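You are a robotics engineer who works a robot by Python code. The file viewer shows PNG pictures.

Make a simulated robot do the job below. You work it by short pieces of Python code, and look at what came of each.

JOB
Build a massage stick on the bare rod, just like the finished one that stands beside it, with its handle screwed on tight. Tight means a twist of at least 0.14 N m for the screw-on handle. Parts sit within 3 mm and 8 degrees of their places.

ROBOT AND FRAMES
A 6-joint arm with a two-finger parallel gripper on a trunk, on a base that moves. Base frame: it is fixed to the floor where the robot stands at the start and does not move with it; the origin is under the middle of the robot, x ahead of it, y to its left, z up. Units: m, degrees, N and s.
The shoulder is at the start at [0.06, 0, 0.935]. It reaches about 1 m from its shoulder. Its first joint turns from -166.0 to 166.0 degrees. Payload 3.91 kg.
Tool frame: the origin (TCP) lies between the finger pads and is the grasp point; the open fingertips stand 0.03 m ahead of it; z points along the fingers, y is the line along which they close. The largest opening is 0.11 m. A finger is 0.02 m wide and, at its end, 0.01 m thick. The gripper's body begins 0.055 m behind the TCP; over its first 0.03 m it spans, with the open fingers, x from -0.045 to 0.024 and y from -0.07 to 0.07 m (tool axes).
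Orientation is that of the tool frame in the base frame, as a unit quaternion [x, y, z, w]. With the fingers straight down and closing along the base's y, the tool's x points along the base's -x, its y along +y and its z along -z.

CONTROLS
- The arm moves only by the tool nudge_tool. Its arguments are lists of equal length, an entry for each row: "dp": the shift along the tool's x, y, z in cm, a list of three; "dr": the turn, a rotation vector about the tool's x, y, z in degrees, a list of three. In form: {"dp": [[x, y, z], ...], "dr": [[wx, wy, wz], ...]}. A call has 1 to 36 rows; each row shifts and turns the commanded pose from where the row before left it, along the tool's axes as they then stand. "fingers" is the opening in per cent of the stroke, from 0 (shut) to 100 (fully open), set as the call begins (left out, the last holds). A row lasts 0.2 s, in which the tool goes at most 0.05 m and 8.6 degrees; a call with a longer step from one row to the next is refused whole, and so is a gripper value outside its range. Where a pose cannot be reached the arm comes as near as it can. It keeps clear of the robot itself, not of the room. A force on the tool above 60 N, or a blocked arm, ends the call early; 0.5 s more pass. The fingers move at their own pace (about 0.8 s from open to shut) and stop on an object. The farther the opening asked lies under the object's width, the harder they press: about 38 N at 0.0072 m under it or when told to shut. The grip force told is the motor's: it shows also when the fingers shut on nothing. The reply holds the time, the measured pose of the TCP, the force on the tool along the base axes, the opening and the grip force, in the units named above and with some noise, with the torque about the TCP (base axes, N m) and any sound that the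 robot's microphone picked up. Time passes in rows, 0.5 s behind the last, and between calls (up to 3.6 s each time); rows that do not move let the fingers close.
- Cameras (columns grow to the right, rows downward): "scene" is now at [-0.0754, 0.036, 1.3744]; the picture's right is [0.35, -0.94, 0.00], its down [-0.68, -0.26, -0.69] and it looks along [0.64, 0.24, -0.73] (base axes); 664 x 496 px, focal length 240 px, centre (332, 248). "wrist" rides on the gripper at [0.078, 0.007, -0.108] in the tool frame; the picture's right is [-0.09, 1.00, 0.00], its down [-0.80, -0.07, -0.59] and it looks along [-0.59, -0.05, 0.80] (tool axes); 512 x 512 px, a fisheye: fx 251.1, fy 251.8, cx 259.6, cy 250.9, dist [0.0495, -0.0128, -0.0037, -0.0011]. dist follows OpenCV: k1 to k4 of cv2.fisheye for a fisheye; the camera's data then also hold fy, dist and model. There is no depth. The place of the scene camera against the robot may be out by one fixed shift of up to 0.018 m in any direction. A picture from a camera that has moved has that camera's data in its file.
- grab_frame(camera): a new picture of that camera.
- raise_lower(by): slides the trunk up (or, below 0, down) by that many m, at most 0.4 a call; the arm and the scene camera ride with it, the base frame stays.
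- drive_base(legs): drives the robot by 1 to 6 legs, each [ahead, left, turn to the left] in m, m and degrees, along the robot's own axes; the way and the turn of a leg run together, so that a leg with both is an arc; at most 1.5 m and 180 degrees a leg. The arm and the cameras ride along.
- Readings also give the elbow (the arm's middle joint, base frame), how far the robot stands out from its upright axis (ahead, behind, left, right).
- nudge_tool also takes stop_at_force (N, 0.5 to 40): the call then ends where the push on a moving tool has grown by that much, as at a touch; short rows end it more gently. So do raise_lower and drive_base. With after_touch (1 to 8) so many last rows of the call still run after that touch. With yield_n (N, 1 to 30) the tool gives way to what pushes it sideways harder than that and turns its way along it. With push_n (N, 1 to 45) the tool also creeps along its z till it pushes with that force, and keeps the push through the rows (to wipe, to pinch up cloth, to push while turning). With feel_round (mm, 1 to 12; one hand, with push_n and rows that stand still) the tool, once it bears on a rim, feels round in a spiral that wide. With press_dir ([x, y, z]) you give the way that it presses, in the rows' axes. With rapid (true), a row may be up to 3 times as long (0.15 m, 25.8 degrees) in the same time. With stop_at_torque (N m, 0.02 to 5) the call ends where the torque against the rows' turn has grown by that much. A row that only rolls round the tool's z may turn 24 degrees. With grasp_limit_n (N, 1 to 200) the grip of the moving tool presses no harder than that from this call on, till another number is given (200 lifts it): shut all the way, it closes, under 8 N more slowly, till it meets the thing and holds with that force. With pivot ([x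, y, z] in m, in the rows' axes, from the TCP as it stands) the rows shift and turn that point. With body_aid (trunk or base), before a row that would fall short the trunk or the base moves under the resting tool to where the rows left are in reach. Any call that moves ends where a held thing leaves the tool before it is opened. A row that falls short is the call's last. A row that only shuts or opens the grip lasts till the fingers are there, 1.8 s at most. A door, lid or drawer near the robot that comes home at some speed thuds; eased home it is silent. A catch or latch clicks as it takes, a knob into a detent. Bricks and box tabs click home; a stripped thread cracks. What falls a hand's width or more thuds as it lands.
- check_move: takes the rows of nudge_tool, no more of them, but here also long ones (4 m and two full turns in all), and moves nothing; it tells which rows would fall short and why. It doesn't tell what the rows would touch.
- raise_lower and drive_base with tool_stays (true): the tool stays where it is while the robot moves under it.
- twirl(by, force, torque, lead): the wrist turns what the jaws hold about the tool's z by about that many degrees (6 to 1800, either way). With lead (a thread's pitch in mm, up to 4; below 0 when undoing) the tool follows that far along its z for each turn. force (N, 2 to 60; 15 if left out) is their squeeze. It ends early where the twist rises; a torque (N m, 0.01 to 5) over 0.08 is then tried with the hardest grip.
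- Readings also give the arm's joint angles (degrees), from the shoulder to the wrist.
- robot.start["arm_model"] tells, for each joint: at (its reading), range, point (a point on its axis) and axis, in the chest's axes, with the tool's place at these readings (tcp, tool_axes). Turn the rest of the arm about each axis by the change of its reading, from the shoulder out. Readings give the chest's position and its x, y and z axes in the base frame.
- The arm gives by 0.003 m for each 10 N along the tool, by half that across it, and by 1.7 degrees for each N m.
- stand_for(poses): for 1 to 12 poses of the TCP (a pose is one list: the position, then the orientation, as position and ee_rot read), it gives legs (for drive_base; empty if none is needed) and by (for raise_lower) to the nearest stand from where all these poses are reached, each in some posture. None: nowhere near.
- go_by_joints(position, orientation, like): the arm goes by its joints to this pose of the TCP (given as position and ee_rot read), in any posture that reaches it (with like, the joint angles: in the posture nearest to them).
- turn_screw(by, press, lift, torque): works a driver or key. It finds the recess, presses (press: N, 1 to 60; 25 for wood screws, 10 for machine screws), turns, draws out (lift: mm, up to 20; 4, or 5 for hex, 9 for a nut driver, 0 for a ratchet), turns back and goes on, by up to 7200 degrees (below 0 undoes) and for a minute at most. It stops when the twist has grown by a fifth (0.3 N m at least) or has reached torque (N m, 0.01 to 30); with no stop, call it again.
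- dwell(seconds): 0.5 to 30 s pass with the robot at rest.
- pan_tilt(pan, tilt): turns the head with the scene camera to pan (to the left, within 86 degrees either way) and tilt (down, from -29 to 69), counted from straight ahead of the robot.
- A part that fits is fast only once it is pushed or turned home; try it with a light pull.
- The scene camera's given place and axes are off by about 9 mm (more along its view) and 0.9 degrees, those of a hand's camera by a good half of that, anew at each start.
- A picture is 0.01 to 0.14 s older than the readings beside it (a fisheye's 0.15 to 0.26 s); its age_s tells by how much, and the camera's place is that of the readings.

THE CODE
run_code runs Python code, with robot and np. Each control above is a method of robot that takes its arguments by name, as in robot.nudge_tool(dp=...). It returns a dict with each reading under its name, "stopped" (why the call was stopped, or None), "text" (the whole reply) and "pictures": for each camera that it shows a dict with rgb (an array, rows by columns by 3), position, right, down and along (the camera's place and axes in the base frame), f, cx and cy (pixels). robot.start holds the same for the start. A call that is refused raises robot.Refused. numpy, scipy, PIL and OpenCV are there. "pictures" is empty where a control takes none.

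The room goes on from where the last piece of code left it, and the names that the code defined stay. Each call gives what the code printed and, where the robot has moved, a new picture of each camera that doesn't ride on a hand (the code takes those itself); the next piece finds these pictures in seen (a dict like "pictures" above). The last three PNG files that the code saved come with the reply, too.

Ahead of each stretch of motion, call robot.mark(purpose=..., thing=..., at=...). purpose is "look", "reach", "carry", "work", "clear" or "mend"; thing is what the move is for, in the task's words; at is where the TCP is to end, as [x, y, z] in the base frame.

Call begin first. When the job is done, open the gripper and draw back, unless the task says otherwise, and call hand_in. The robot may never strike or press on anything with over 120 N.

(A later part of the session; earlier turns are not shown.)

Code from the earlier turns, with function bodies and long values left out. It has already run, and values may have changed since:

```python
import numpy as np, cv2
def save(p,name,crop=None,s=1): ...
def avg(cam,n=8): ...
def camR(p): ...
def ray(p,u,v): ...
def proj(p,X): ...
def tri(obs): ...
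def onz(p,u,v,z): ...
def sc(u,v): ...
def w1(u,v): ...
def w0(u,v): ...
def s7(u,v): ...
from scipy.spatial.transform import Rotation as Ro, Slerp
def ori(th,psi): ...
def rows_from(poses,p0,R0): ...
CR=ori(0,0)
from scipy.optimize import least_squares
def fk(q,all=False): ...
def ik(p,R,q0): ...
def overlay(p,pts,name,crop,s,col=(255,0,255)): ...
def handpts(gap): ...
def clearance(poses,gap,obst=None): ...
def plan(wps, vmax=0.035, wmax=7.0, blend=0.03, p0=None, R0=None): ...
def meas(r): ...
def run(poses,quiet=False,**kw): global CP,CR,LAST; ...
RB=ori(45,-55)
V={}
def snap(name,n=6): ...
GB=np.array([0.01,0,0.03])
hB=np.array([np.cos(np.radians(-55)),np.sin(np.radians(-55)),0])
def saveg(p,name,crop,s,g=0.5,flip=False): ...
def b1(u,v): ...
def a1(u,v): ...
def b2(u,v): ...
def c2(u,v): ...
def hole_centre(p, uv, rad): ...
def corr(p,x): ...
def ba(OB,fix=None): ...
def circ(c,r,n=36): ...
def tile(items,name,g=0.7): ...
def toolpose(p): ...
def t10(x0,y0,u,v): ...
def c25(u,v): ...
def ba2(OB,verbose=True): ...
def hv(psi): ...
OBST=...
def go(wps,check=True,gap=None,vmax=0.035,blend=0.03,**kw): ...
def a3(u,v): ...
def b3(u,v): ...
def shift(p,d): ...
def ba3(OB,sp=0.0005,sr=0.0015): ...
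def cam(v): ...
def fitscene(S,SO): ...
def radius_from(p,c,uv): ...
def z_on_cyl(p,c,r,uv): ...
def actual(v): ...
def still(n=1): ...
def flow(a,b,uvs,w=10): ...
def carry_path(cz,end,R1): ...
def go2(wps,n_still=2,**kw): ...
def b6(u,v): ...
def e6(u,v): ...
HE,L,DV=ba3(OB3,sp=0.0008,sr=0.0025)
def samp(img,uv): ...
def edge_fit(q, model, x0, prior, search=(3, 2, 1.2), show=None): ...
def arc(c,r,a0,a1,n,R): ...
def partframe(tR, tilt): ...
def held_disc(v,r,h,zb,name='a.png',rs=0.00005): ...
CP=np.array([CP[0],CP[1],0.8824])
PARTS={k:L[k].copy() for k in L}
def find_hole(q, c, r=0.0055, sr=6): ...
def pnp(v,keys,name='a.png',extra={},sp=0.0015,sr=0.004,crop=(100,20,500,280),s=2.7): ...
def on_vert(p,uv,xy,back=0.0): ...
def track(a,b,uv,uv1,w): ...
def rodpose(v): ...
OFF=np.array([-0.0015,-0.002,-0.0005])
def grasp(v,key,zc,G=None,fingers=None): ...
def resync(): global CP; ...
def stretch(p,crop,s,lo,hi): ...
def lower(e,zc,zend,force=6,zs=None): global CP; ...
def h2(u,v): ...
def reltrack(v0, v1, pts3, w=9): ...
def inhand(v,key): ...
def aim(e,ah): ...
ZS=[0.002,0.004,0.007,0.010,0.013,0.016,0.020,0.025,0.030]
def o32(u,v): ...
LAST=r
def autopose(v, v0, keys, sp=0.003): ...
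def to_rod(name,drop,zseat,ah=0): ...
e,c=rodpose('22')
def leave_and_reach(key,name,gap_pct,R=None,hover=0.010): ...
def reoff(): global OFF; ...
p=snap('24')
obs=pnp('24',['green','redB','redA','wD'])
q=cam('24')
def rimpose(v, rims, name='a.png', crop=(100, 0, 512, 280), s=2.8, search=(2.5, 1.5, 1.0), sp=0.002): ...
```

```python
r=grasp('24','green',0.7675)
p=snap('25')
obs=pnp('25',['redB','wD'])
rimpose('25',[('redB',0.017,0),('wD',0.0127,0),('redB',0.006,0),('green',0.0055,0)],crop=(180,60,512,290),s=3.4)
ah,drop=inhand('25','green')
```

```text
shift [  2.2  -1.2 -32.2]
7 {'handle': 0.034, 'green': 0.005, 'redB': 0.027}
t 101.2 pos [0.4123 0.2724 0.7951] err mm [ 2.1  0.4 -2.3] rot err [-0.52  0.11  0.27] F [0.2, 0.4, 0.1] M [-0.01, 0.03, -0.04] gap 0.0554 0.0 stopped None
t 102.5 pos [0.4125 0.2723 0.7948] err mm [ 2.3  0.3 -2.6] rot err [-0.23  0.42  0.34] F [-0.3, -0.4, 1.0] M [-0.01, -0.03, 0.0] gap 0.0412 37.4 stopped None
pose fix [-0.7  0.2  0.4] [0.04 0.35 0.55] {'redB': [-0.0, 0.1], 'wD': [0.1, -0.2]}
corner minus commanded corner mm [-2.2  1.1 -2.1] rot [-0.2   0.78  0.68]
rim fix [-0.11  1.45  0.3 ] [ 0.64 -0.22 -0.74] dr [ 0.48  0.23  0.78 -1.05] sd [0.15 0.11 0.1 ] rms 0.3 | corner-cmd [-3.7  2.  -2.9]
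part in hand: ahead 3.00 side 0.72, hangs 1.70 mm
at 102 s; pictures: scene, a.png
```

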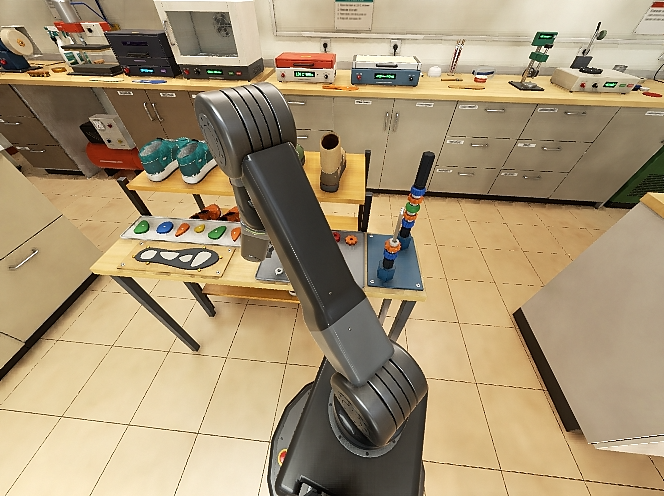

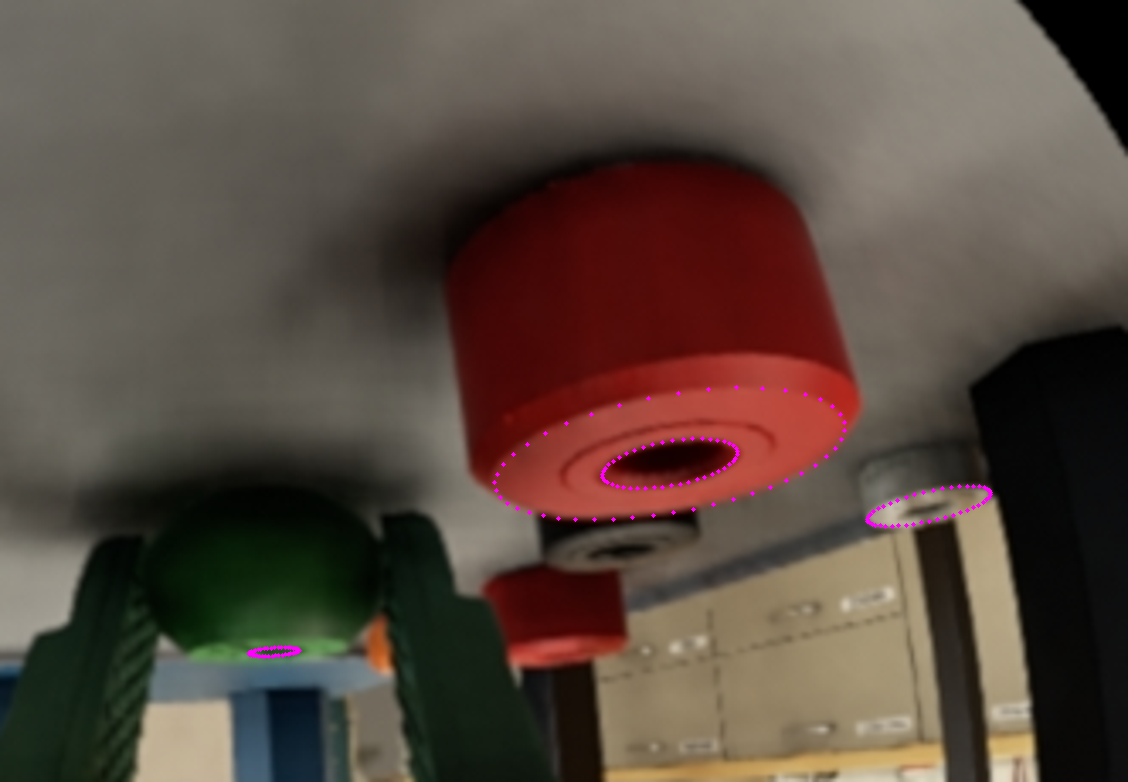

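```python
def rimpose(v,rims,name='a.png',crop=(100,0,512,280),s=2.8,search=(2.5,1.5,1.0),sp=0.002,sr=0.00003):
    base=cam(v);I=np.eye(3);c0=base['position']
    def model(x):
        dR=Ro.from_rotvec(x[3:6]).as_matrix();out=[]
        for j,rm in enumerate(rims):
            k,r_,dz=rm[:3];P=arc(PARTS[k]+[0,0,dz],r_+x[6+j],0,352,45,I);out.append((P-c0-x[:3])@dR+c0)
        return out
    x,sd,rms=edge_fit(base,model,np.zeros(6+len(rims)),[sp]*3+[.004]*3+[sr]*len(rims),search=search,show=(name,crop,s))
    q=dict(base);dR=Ro.from_rotvec(x[3:6]).as_matrix();q['position']=c0+x[:3];q['right'],q['down'],q['along']=(dR@camR(base)).T
    DV[v]=least_squares(lambda d:np.r_[corr(shift(V[v],d),HE)['position']-q['position'],(camR(corr(shift(V[v],d),HE))-camR(q)).ravel()*.1]*1000,np.zeros(6),x_scale=.001).x
    tp,tR=actual(v);print('rim fix',np.round(x[:3]*1000,2),np.round(np.degrees(x[3:6]),2),'dr',np.round(x[6:]*1000,2),'sd',np.round(sd[:3]*1000,2),'rms',round(rms,2),'| corner-cmd',np.round((tp+tR@GB-V[v]['cp']-V[v]['cR']@GB)*1000,1),'rot',np.round(np.degrees(Ro.from_matrix(tR@V[v]['cR'].T).as_rotvec()),2))
def o34(u,v): return np.array([180+u/3.4-.5,60+v/3.4-.5])
save(V['25'],'b.png',None,2)
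obs=pnp('25',[],extra={'redB':o34(670,463),'wD':o34(929,507),'kA':o34(626,551),'redA':o34(572,656)},sp=0.003);inhand('25','green')
rimpose('25',[('redB',0.01704,0),('wD',0.0127,0),('kA',0.0058,0)],crop=(130,60,512,290),s=3)
ah,drop=inhand('25','green')
```

```text
pose fix [-3.3  2.5  1.3] [ 0.23  0.31 -0.41] {'redB': [0.0, 0.1], 'wD': [0.0, -0.0], 'kA': [0.1, -0.6], 'redA': [-1.3, 0.1]}
corner minus commanded corner mm [-5.9  2.8 -1.4] rot [ 0.    0.74 -0.27]
part in hand: ahead 4.98 side 1.88, hangs 3.20 mm
rim fix [ 3.46 -2.83 -1.58] [ 0.26 -0.23  0.51] dr [0.02 0.01 0.07] sd [0.18 0.17 0.12] rms 0.29 | corner-cmd [-1.1  0.9 -3.2] rot [0.26 0.52 0.24]
part in hand: ahead 0.62 side -0.81, hangs 1.34 mm
at 102 s; pictures: b.png, a.png
```

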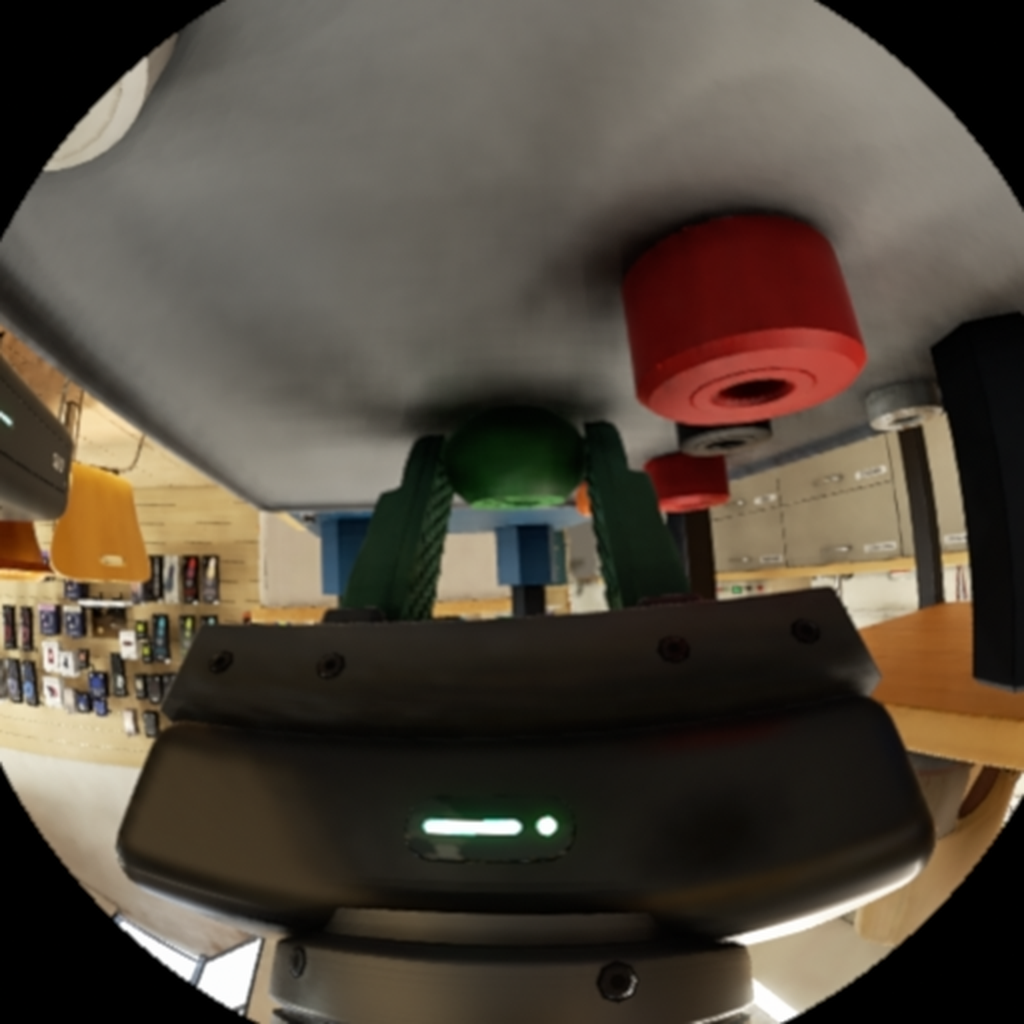

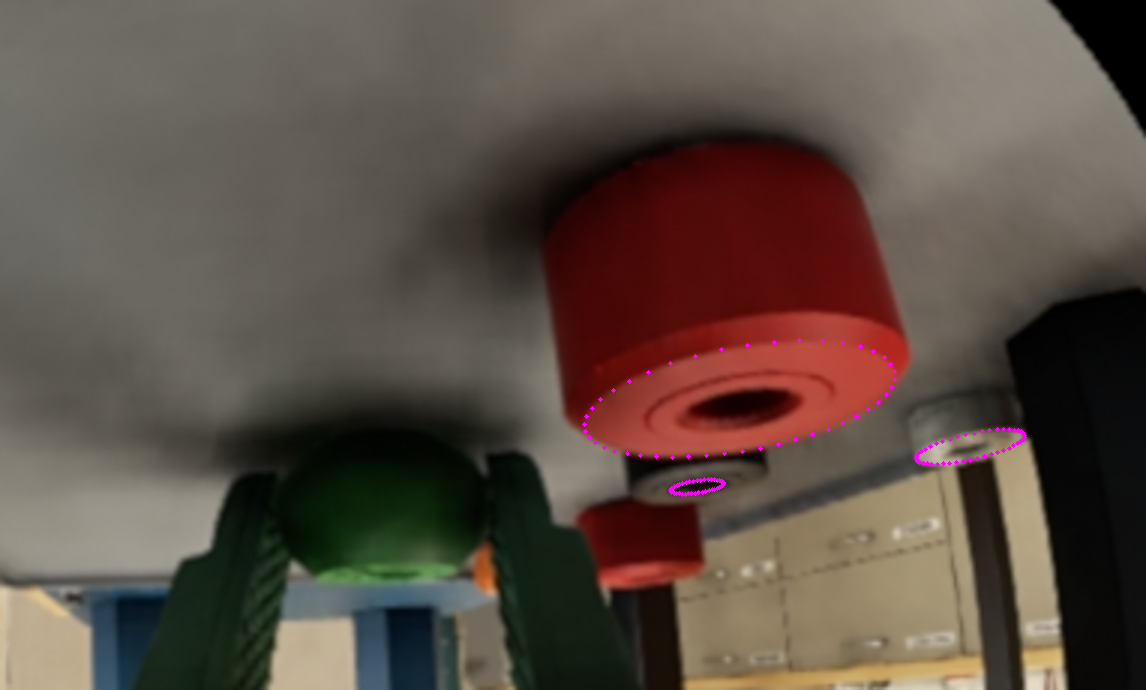

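```python
def rimpose(v,rims,name='a.png',crop=(100,0,512,280),s=2.8,search=(2.5,1.5,1.0),sp=0.002):
    base=cam(v);I=np.eye(3);c0=base['position'];masks=[]
    for rm in rims:
        uv=proj(base,arc(PARTS[rm[0]]+[0,0,rm[2]],rm[1],0,356,90,I));masks.append((np.hypot(uv[:,0]-256,uv[:,1]-256)<282)&(uv.min(1)>4)&(uv.max(1)<507))
    def model(x):
        dR=Ro.from_rotvec(x[3:6]).as_matrix();out=[]
        for j,rm in enumerate(rims):
            P=arc(PARTS[rm[0]]+[0,0,rm[2]],rm[1]+x[6+j],0,356,90,I);m=masks[j]
            if not m.all():
                k0=np.where(~m)[0][-1]+1 if m[-1] and m[0] else 0;P=np.roll(P,-k0,0)[np.roll(m,-k0)]
            else: P=P[::2]
            out.append((P-c0-x[:3])@dR+c0)
        return out
    x,sd,rms=edge_fit(base,model,np.zeros(6+len(rims)),[sp]*3+[.004]*3+[rm[3] for rm in rims],search=search,show=(name,crop,s))
    q=dict(base);dR=Ro.from_rotvec(x[3:6]).as_matrix();q['position']=c0+x[:3];q['right'],q['down'],q['along']=(dR@camR(base)).T
    DV[v]=least_squares(lambda d:np.r_[corr(shift(V[v],d),HE)['position']-q['position'],(camR(corr(shift(V[v],d),HE))-camR(q)).ravel()*.1]*1000,np.zeros(6),x_scale=.001).x
    tp,tR=actual(v);print('rim fix',np.round(x[:3]*1000,2),np.round(np.degrees(x[3:6]),2),'dr',np.round(x[6:]*1000,2),'sd',np.round(sd[:3]*1000,2),'rms',round(rms,2),'| corner-cmd',np.round((tp+tR@GB-V[v]['cp']-V[v]['cR']@GB)*1000,1),'rot',np.round(np.degrees(Ro.from_matrix(tR@V[v]['cR'].T).as_rotvec()),2))
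rimpose('25',[('redB',0.01704,0,.0004),('wD',0.0127,0,.0002),('kA',0.0058,0,.0003),('wC',0.0125,0,.00005)],crop=(0,0,512,290),s=2.3,search=(6,3,1.5,1))
ah,drop=inhand('25','green')
```

```text
rim fix [ 0.65 -0.38 -0.31] [-0.02 -0.03  0.03] dr [-0.09  0.1   0.47 -0.02] sd [0.06 0.07 0.05] rms 0.27 | corner-cmd [-0.4  0.5 -3.5] rot [0.24 0.49 0.27]
part in hand: ahead -0.09 side -1.19, hangs 1.10 mm
at 102 s; pictures: a.png
```

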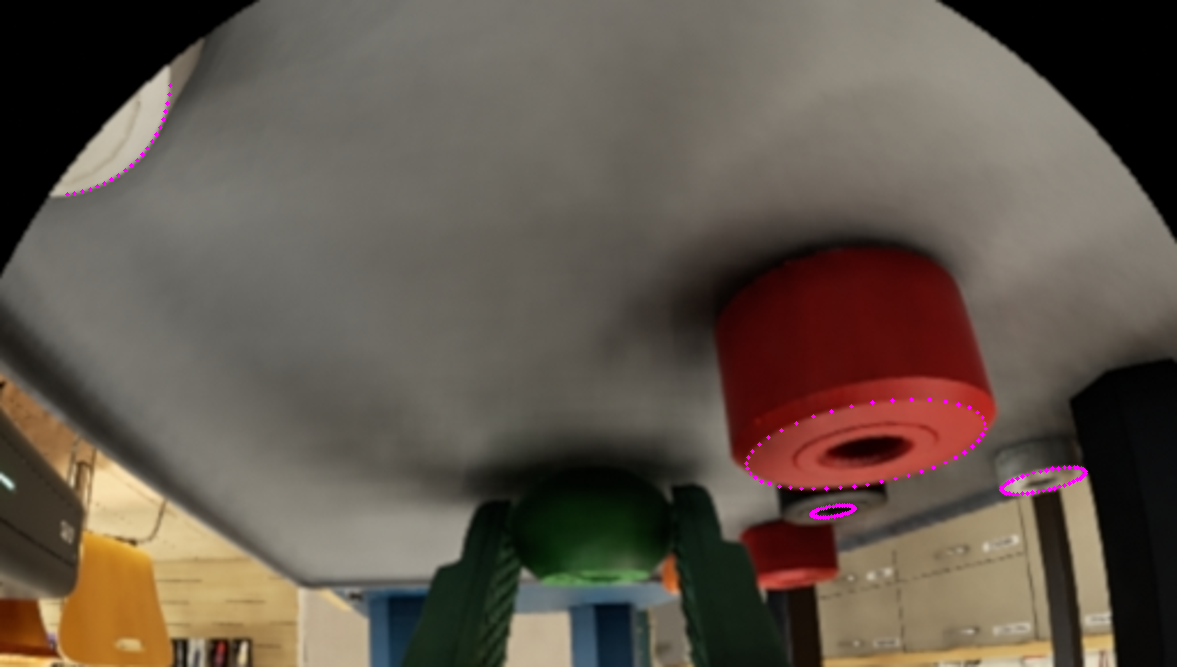

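```python
RODMP=np.array([0.4158,0.0508])
r=to_rod('green roller',0.002,0.92,0.0003)
p=snap('26',10);saveg(p,'b.png',(200,150,320,270),8,0.8)
e,c=rodpose('26')
q=cam('26');tp,tR=actual('26');F=partframe(tR,0);c0=tp+tR@GB
overlay(q,np.vstack([arc(c0-F[:,2]*.002,.014,90,270,25,F),arc(c0+F[:,2]*.0228,.0055,0,360,13,F),arc(c0+F[:,2]*.0228,.014,0,360,37,F),[L['rodtop']]]),'a.png',(210,170,310,260),9)
```

```text
18 {'rod': 0.019, 'handle': 0.034, 'green': 0.0, 'redB': 0.033}
t 106.2 pos [0.4143 0.0519 1.0721] err mm [ 1.4  2.1 -1.8] rot err [-0.14  0.37  0.38] F [0.3, -0.1, -0.1] M [0.01, 0.04, -0.01] gap 0.0412 38.0 stopped None
19 features, median res 0.06 first [0.2 0.4] | corner [0.4199 0.0417 1.045 ] rod is ahead 2.15 side 0.40 mm rot [-0.18  0.48  0.21]
at 106 s; pictures: scene, b.png, a.png
```

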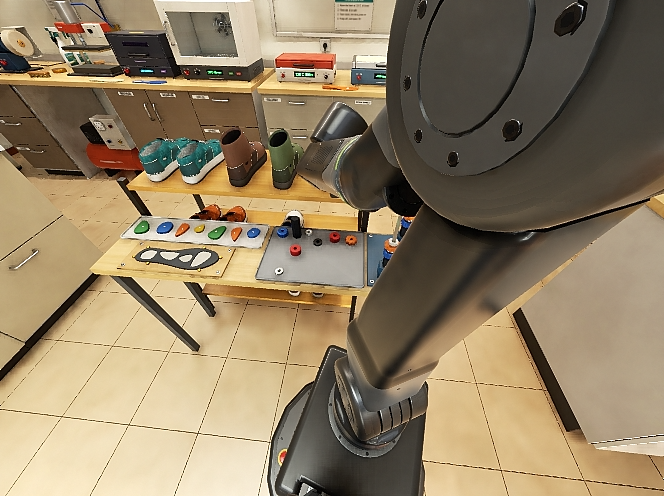

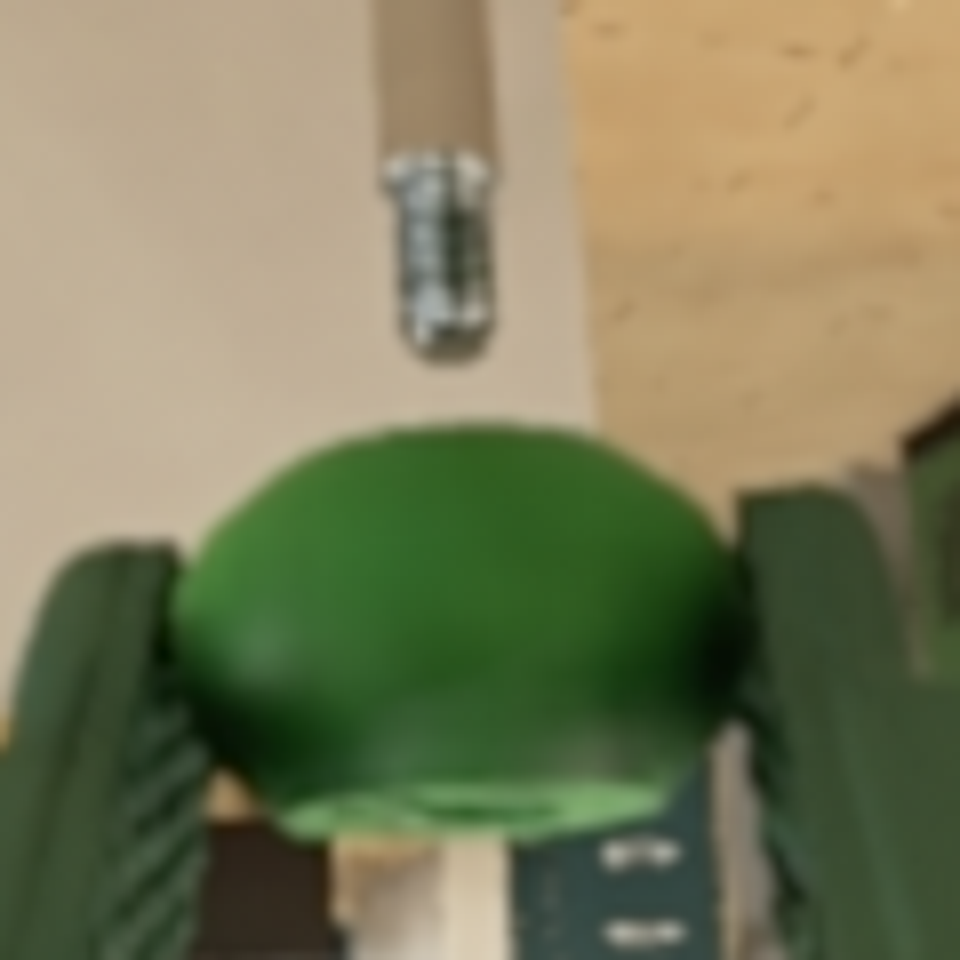

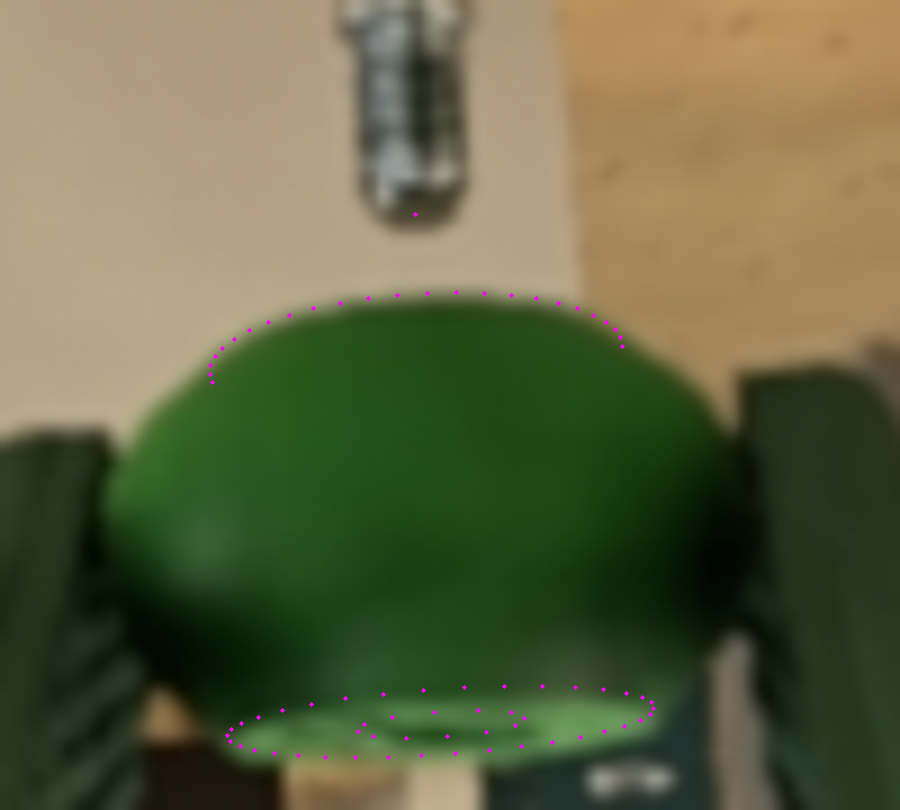

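```python
r=lower(aim(e,0.0004),c[2],0.922,force=6,zs=ZS)
p=snap('27');saveg(p,'b.png',(180,20,420,320),3.5,0.7)
```

```text
t 113.0 went 0.121 of 0.123 corner now 0.924 pos [0.416, 0.0501, 0.9511] F [0.1, -0.2, -0.6] [0.0, 0.01, 0.0] gap 0.0412 | stopped in row 19: the force on the tool of 19 rows
{'stopped in row 19': "the force on the tool changed by as much as was asked; the commanded pose now lies on the row's line, as far along as the tool got"}
at 113 s; pictures: scene, b.png
```

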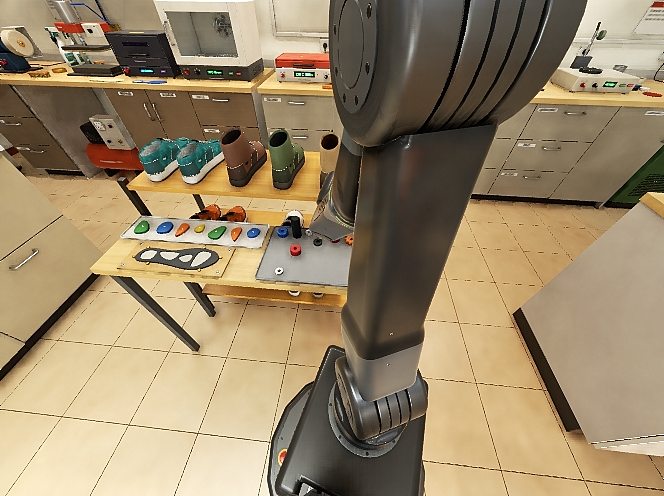

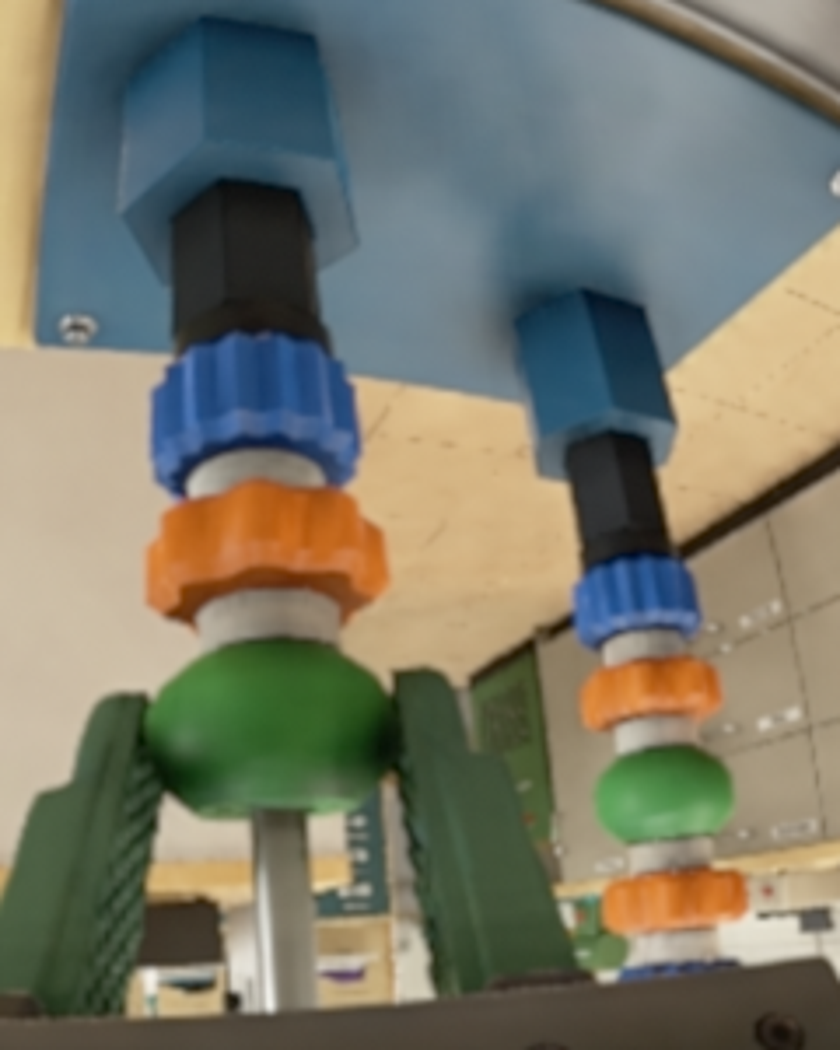

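```python
del OBST['green']
RW=ori(45,-42)
reoff();OFF+=[0.001,0.001,0.001]
r=leave_and_reach('wC','third white spacer',47,R=RW)
p=snap('28');save(p,'b.png',None,2)
obs=pnp('28',['wC','redB'])
q=cam('28');overlay(q,np.vstack([circ(PARTS[k],.0055,12) for k in ['wC','redB','blueB','kA','orB','redA','wD']]+[circ(PARTS[k],.0125) for k in('wD','wC')]+[[PARTS['scr1'],PARTS['scr2']]]),'a.png',(180,120,512,280),3.4)
```

```text
OFF [-0.2 -1.5 -3.8]
17 {'rod': 0.019}
t 117.2 pos [0.304 0.368 0.816] err mm [ 0.4  1.5 -5. ] rot err [-0.45  0.23  0.06] F [-0.7, -0.1, 0.4] M [-0.01, 0.04, -0.02] gap 0.0523 0.1 stopped None
pose fix [-10.7   8.    6.8] [-0.02 -0.26  0.62] {'wC': [-0.2, -0.1], 'redB': [0.8, 0.3]}
corner minus commanded corner mm [-10.8  10.7   1.9] rot [-0.3  -0.09  0.74]
at 117 s; pictures: scene, b.png, a.png
```

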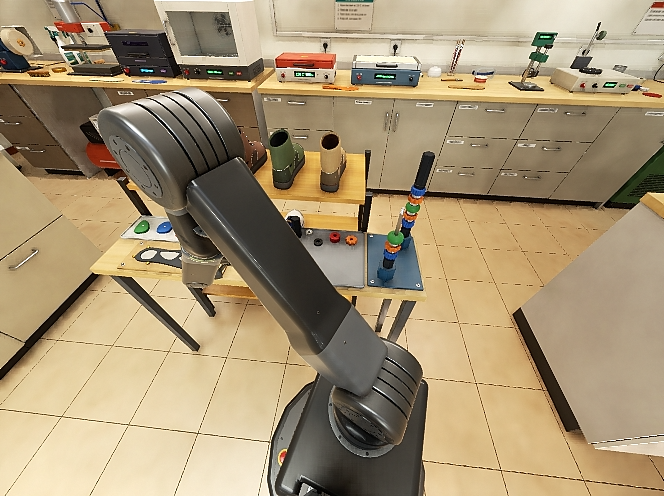

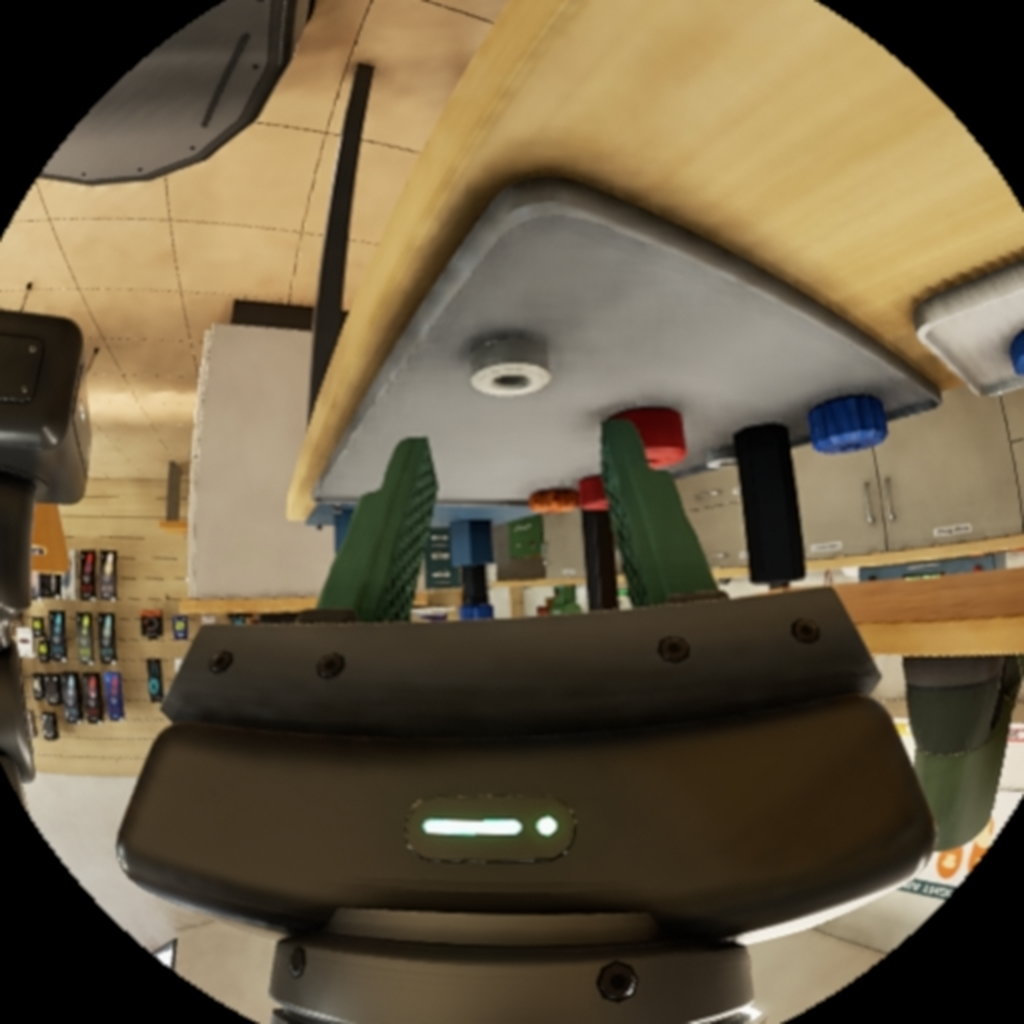

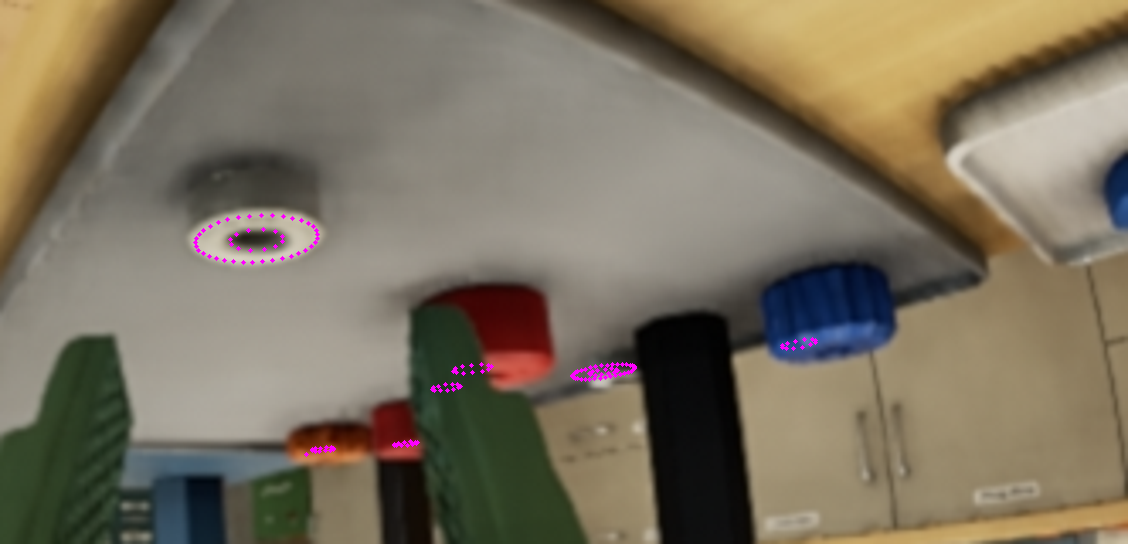

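```python
DV.pop('28');q=cam('28')
overlay(q,np.vstack([circ(PARTS[k],.0055,8) for k in ['blueB','wD']]+[[PARTS['htop']]]),'a.png',(340,190,460,300),8)
overlay(q,np.vstack([circ(PARTS[k],.0055,8) for k in ['wC','orB']]+[[PARTS['scr1'],PARTS['scr3']]]),'b.png',(145,160,305,275),7)
```

```text
at 117 s; pictures: a.png, b.png
```

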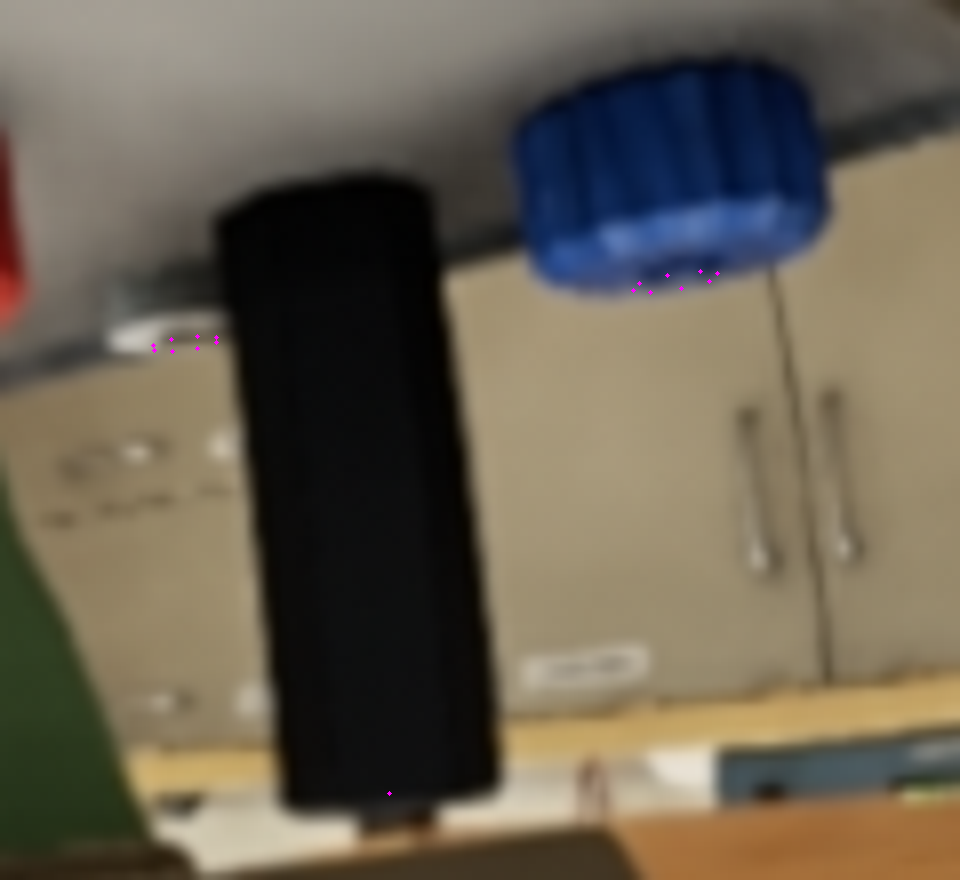

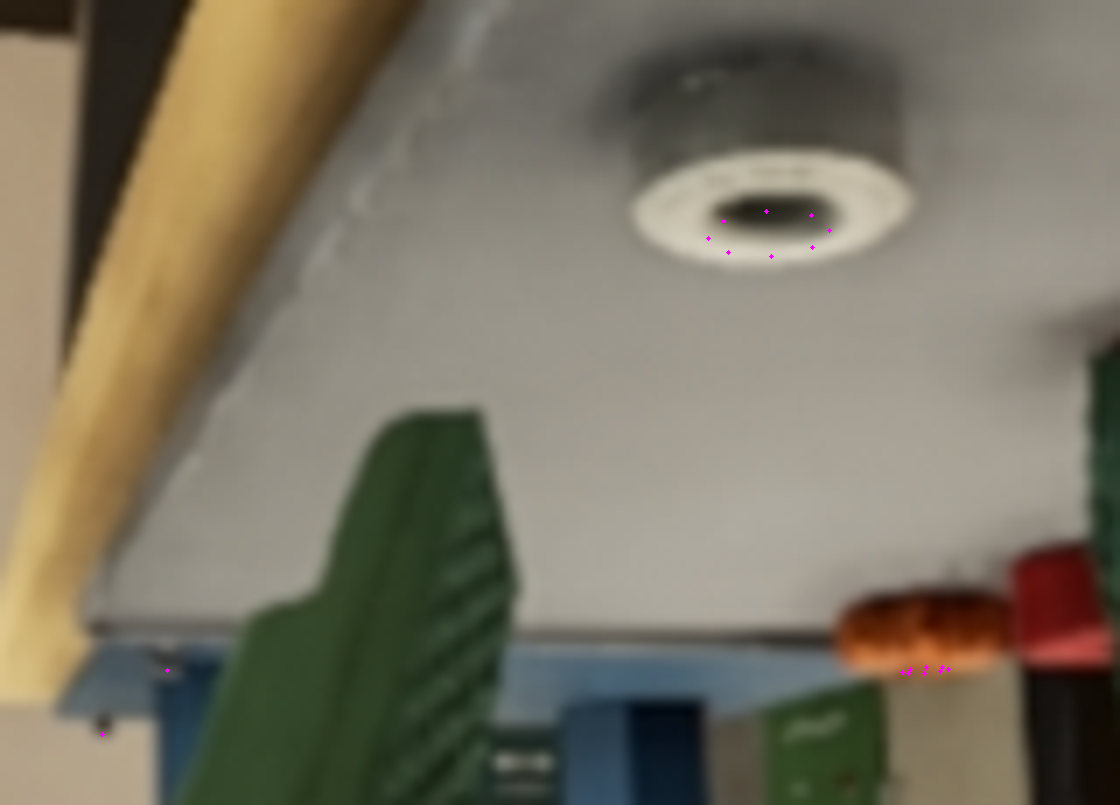

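```python
def oa(u,v): return np.array([340+u/8-.5,190+v/8-.5])
def ob(u,v): return np.array([145+u/7-.5,160+v/7-.5])
obs=pnp('28',[],extra={'wC':ob(774,213),'blueB':oa(683,269),'wD':oa(194,334),'orB':ob(930,662),'scr1':ob(168,662),'scr3':ob(104,726)},sp=0.002)
r=grasp('28','wC',0.7662,fingers=32)
p=snap('29');q=cam('29')
overlay(q,np.vstack([circ(PARTS[k],.0055,8) for k in ['blueB','wD']]+[[PARTS['htop']]]),'a.png',(340,205,460,315),8)
overlay(q,np.vstack([circ(PARTS[k],.0055,8) for k in ['wC','orB']]+[[PARTS['scr1'],PARTS['scr3']]]),'b.png',(145,185,305,300),7)
```

```text
pose fix [ 0.7 -1.1  1.4] [-0.11  0.03 -0.07] {'wC': [0.0, 0.0], 'blueB': [0.2, 0.0], 'wD': [-0.3, -0.1], 'orB': [-0.1, 0.1], 'scr1': [0.1, -0.1], 'scr3': [0.0, 0.1]}
corner minus commanded corner mm [-0.7  0.6 -3.8] rot [-0.39  0.21  0.05]
shift [  1.5  -1.1 -22.8]
6 {}
t 118.8 pos [0.3045 0.3648 0.7932] err mm [-0.5 -0.6 -5.1] rot err [-0.53  0.14  0.18] F [0.3, -0.1, 0.2] M [-0.01, -0.03, -0.04] gap 0.0351 0.1 stopped None
t 119.6 pos [0.3032 0.3664 0.7944] err mm [-1.8  1.  -3.9] rot err [-0.55  0.26  0.02] F [0.5, 0.2, 2.1] M [-0.02, -0.05, -0.01] gap 0.0237 37.9 stopped None
at 120 s; pictures: scene, a.png, b.png
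```

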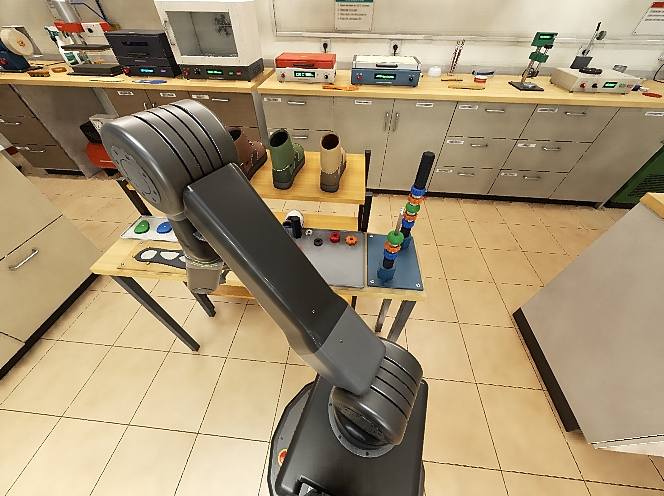

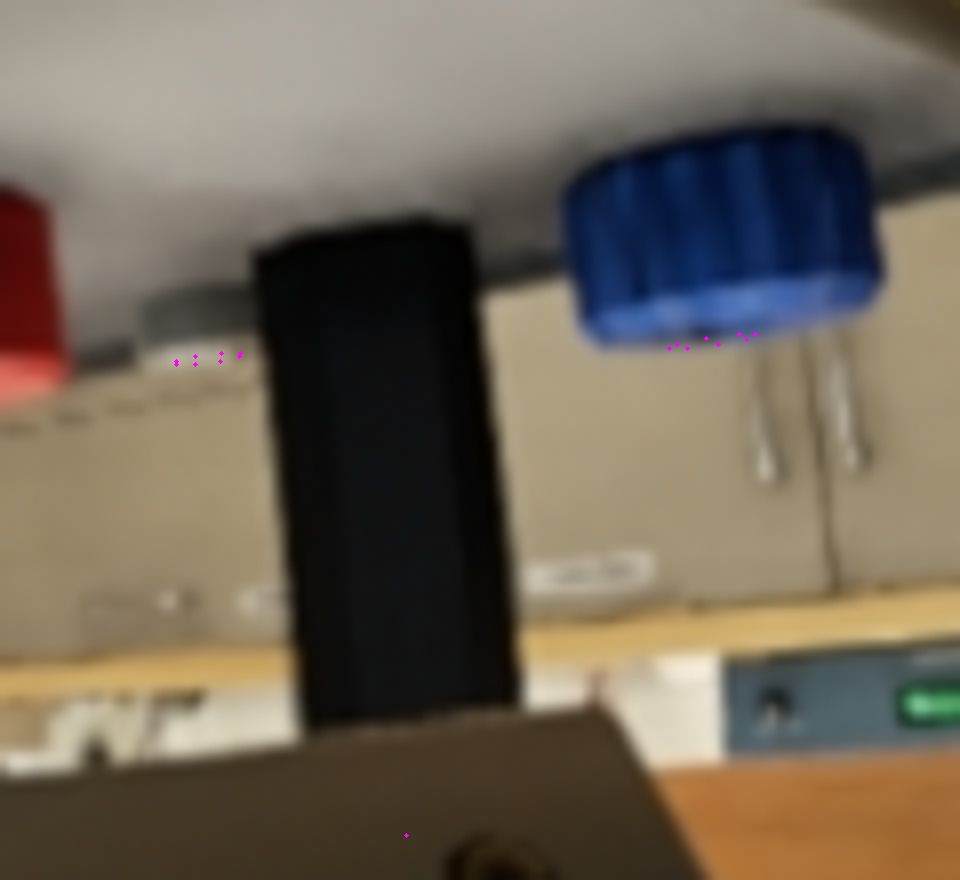

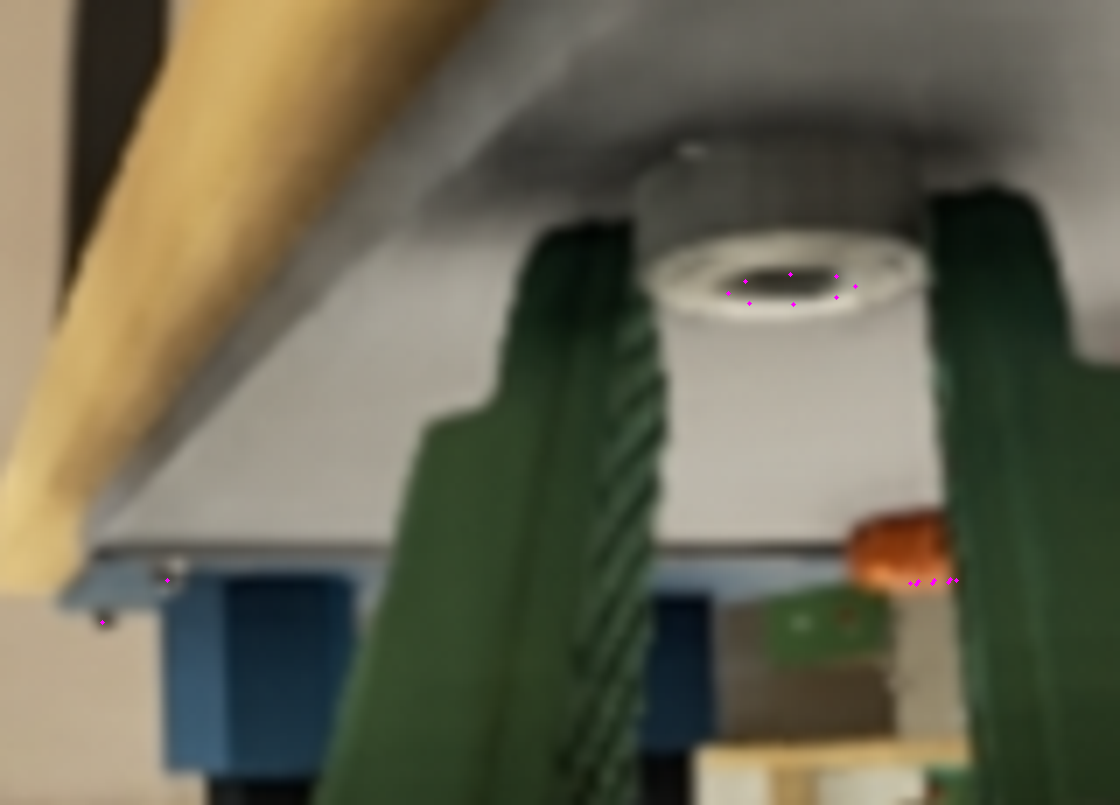

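```python
def oa(u,v): return np.array([340+u/8-.5,205+v/8-.5])
def ob(u,v): return np.array([145+u/7-.5,185+v/7-.5])
obs=pnp('29',[],extra={'wC':ob(785,282),'blueB':oa(733,333),'wD':oa(223,352),'orB':ob(940,576),'scr1':ob(171,575),'scr3':ob(104,619)},sp=0.002)
ah,drop=inhand('29','wC')
RODMP=np.array([0.4163,0.0506])
r=to_rod('third white spacer',drop,0.945,np.clip(ah,-.002,.002))
p=snap('30',10);saveg(p,'b.png',(200,150,320,270),8,0.8)
e,c=rodpose('30')
```

```text
pose fix [ 2.7 -1.3 -0.3] [-0.12 -0.16 -0.4 ] {'wC': [0.1, -0.1], 'blueB': [-0.0, 0.1], 'wD': [-0.2, -0.1], 'orB': [0.0, 0.1], 'scr1': [-0.3, 0.2], 'scr3': [0.3, -0.1]}
corner minus commanded corner mm [ 0.4 -0.6 -4.6] rot [-0.69  0.   -0.2 ]
part in hand: ahead -1.49 side 0.07, hangs 0.91 mm
20 {'rod': 0.015}
t 123.7 pos [0.4205 0.0479 1.071 ] err mm [ 2.   0.5 -3.1] rot err [-0.45  0.24  0.29] F [0.2, -0.4, -0.4] M [0.03, 0.0, 0.0] gap 0.0237 38.0 stopped None
19 features, median res 0.08 first [-0.  -0.1] | corner [0.4249 0.0374 1.0444] rod is ahead -4.17 side -1.19 mm rot [-0.36  0.31  0.11]
at 124 s; pictures: scene, b.png
```

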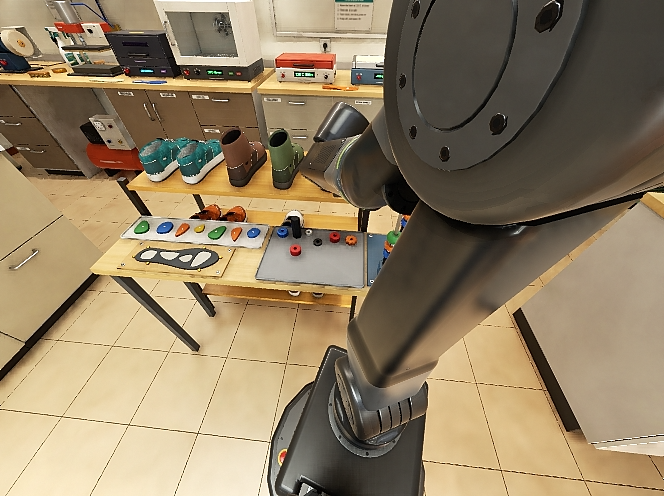

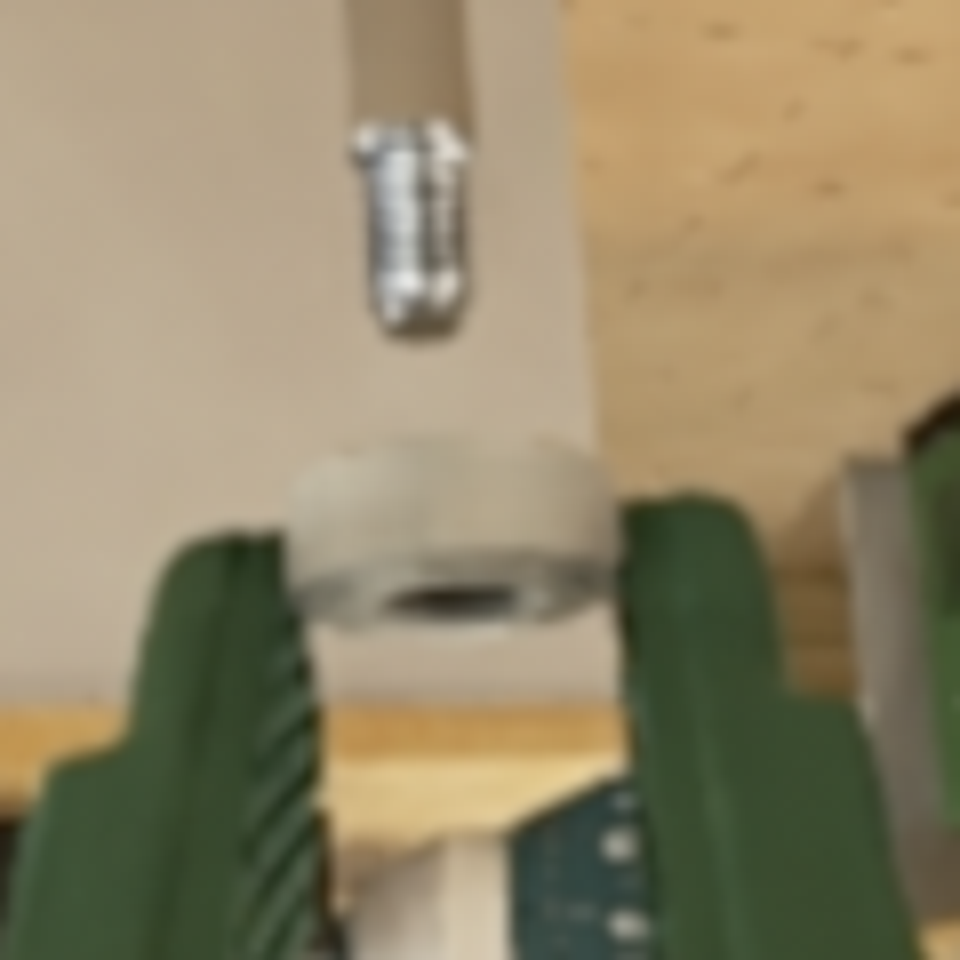

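```python
r=lower(aim(e,-0.0011),c[2],0.947,force=5,zs=[0.001,0.003,0.005,0.008,0.011,0.014,0.017,0.021,0.025,0.03])
p=snap('31');saveg(p,'b.png',(180,20,420,320),3.5,0.7)
# back rim of the tray, for the picks in the back row
q=cam('1')
rim=[onz(q,*b1(u,v),0.769) for u,v in((430,778),(600,688),(780,590),(900,525))];print(np.round(rim,4))
saveg(V['1'],'a.png',(320,80,512,210),6,0.6)
```

```text
t 129.5 went 0.0932 of 0.0974 corner now 0.9512 pos [0.4181, 0.0499, 0.9778] F [0.5, -0.6, 0.8] [0.0, 0.0, -0.01] gap 0.0237 | stopped in row 18: the force on the tool of 19 rows
{'stopped in row 18': "the force on the tool changed by as much as was asked; the commanded pose now lies on the row's line, as far along as the tool got"}
[[0.5863 0.17   0.769 ]
 [0.565  0.249  0.769 ]
 [0.5421 0.3272 0.769 ]
 [0.5267 0.3794 0.769 ]]
at 130 s; pictures: scene, b.png, a.png
```

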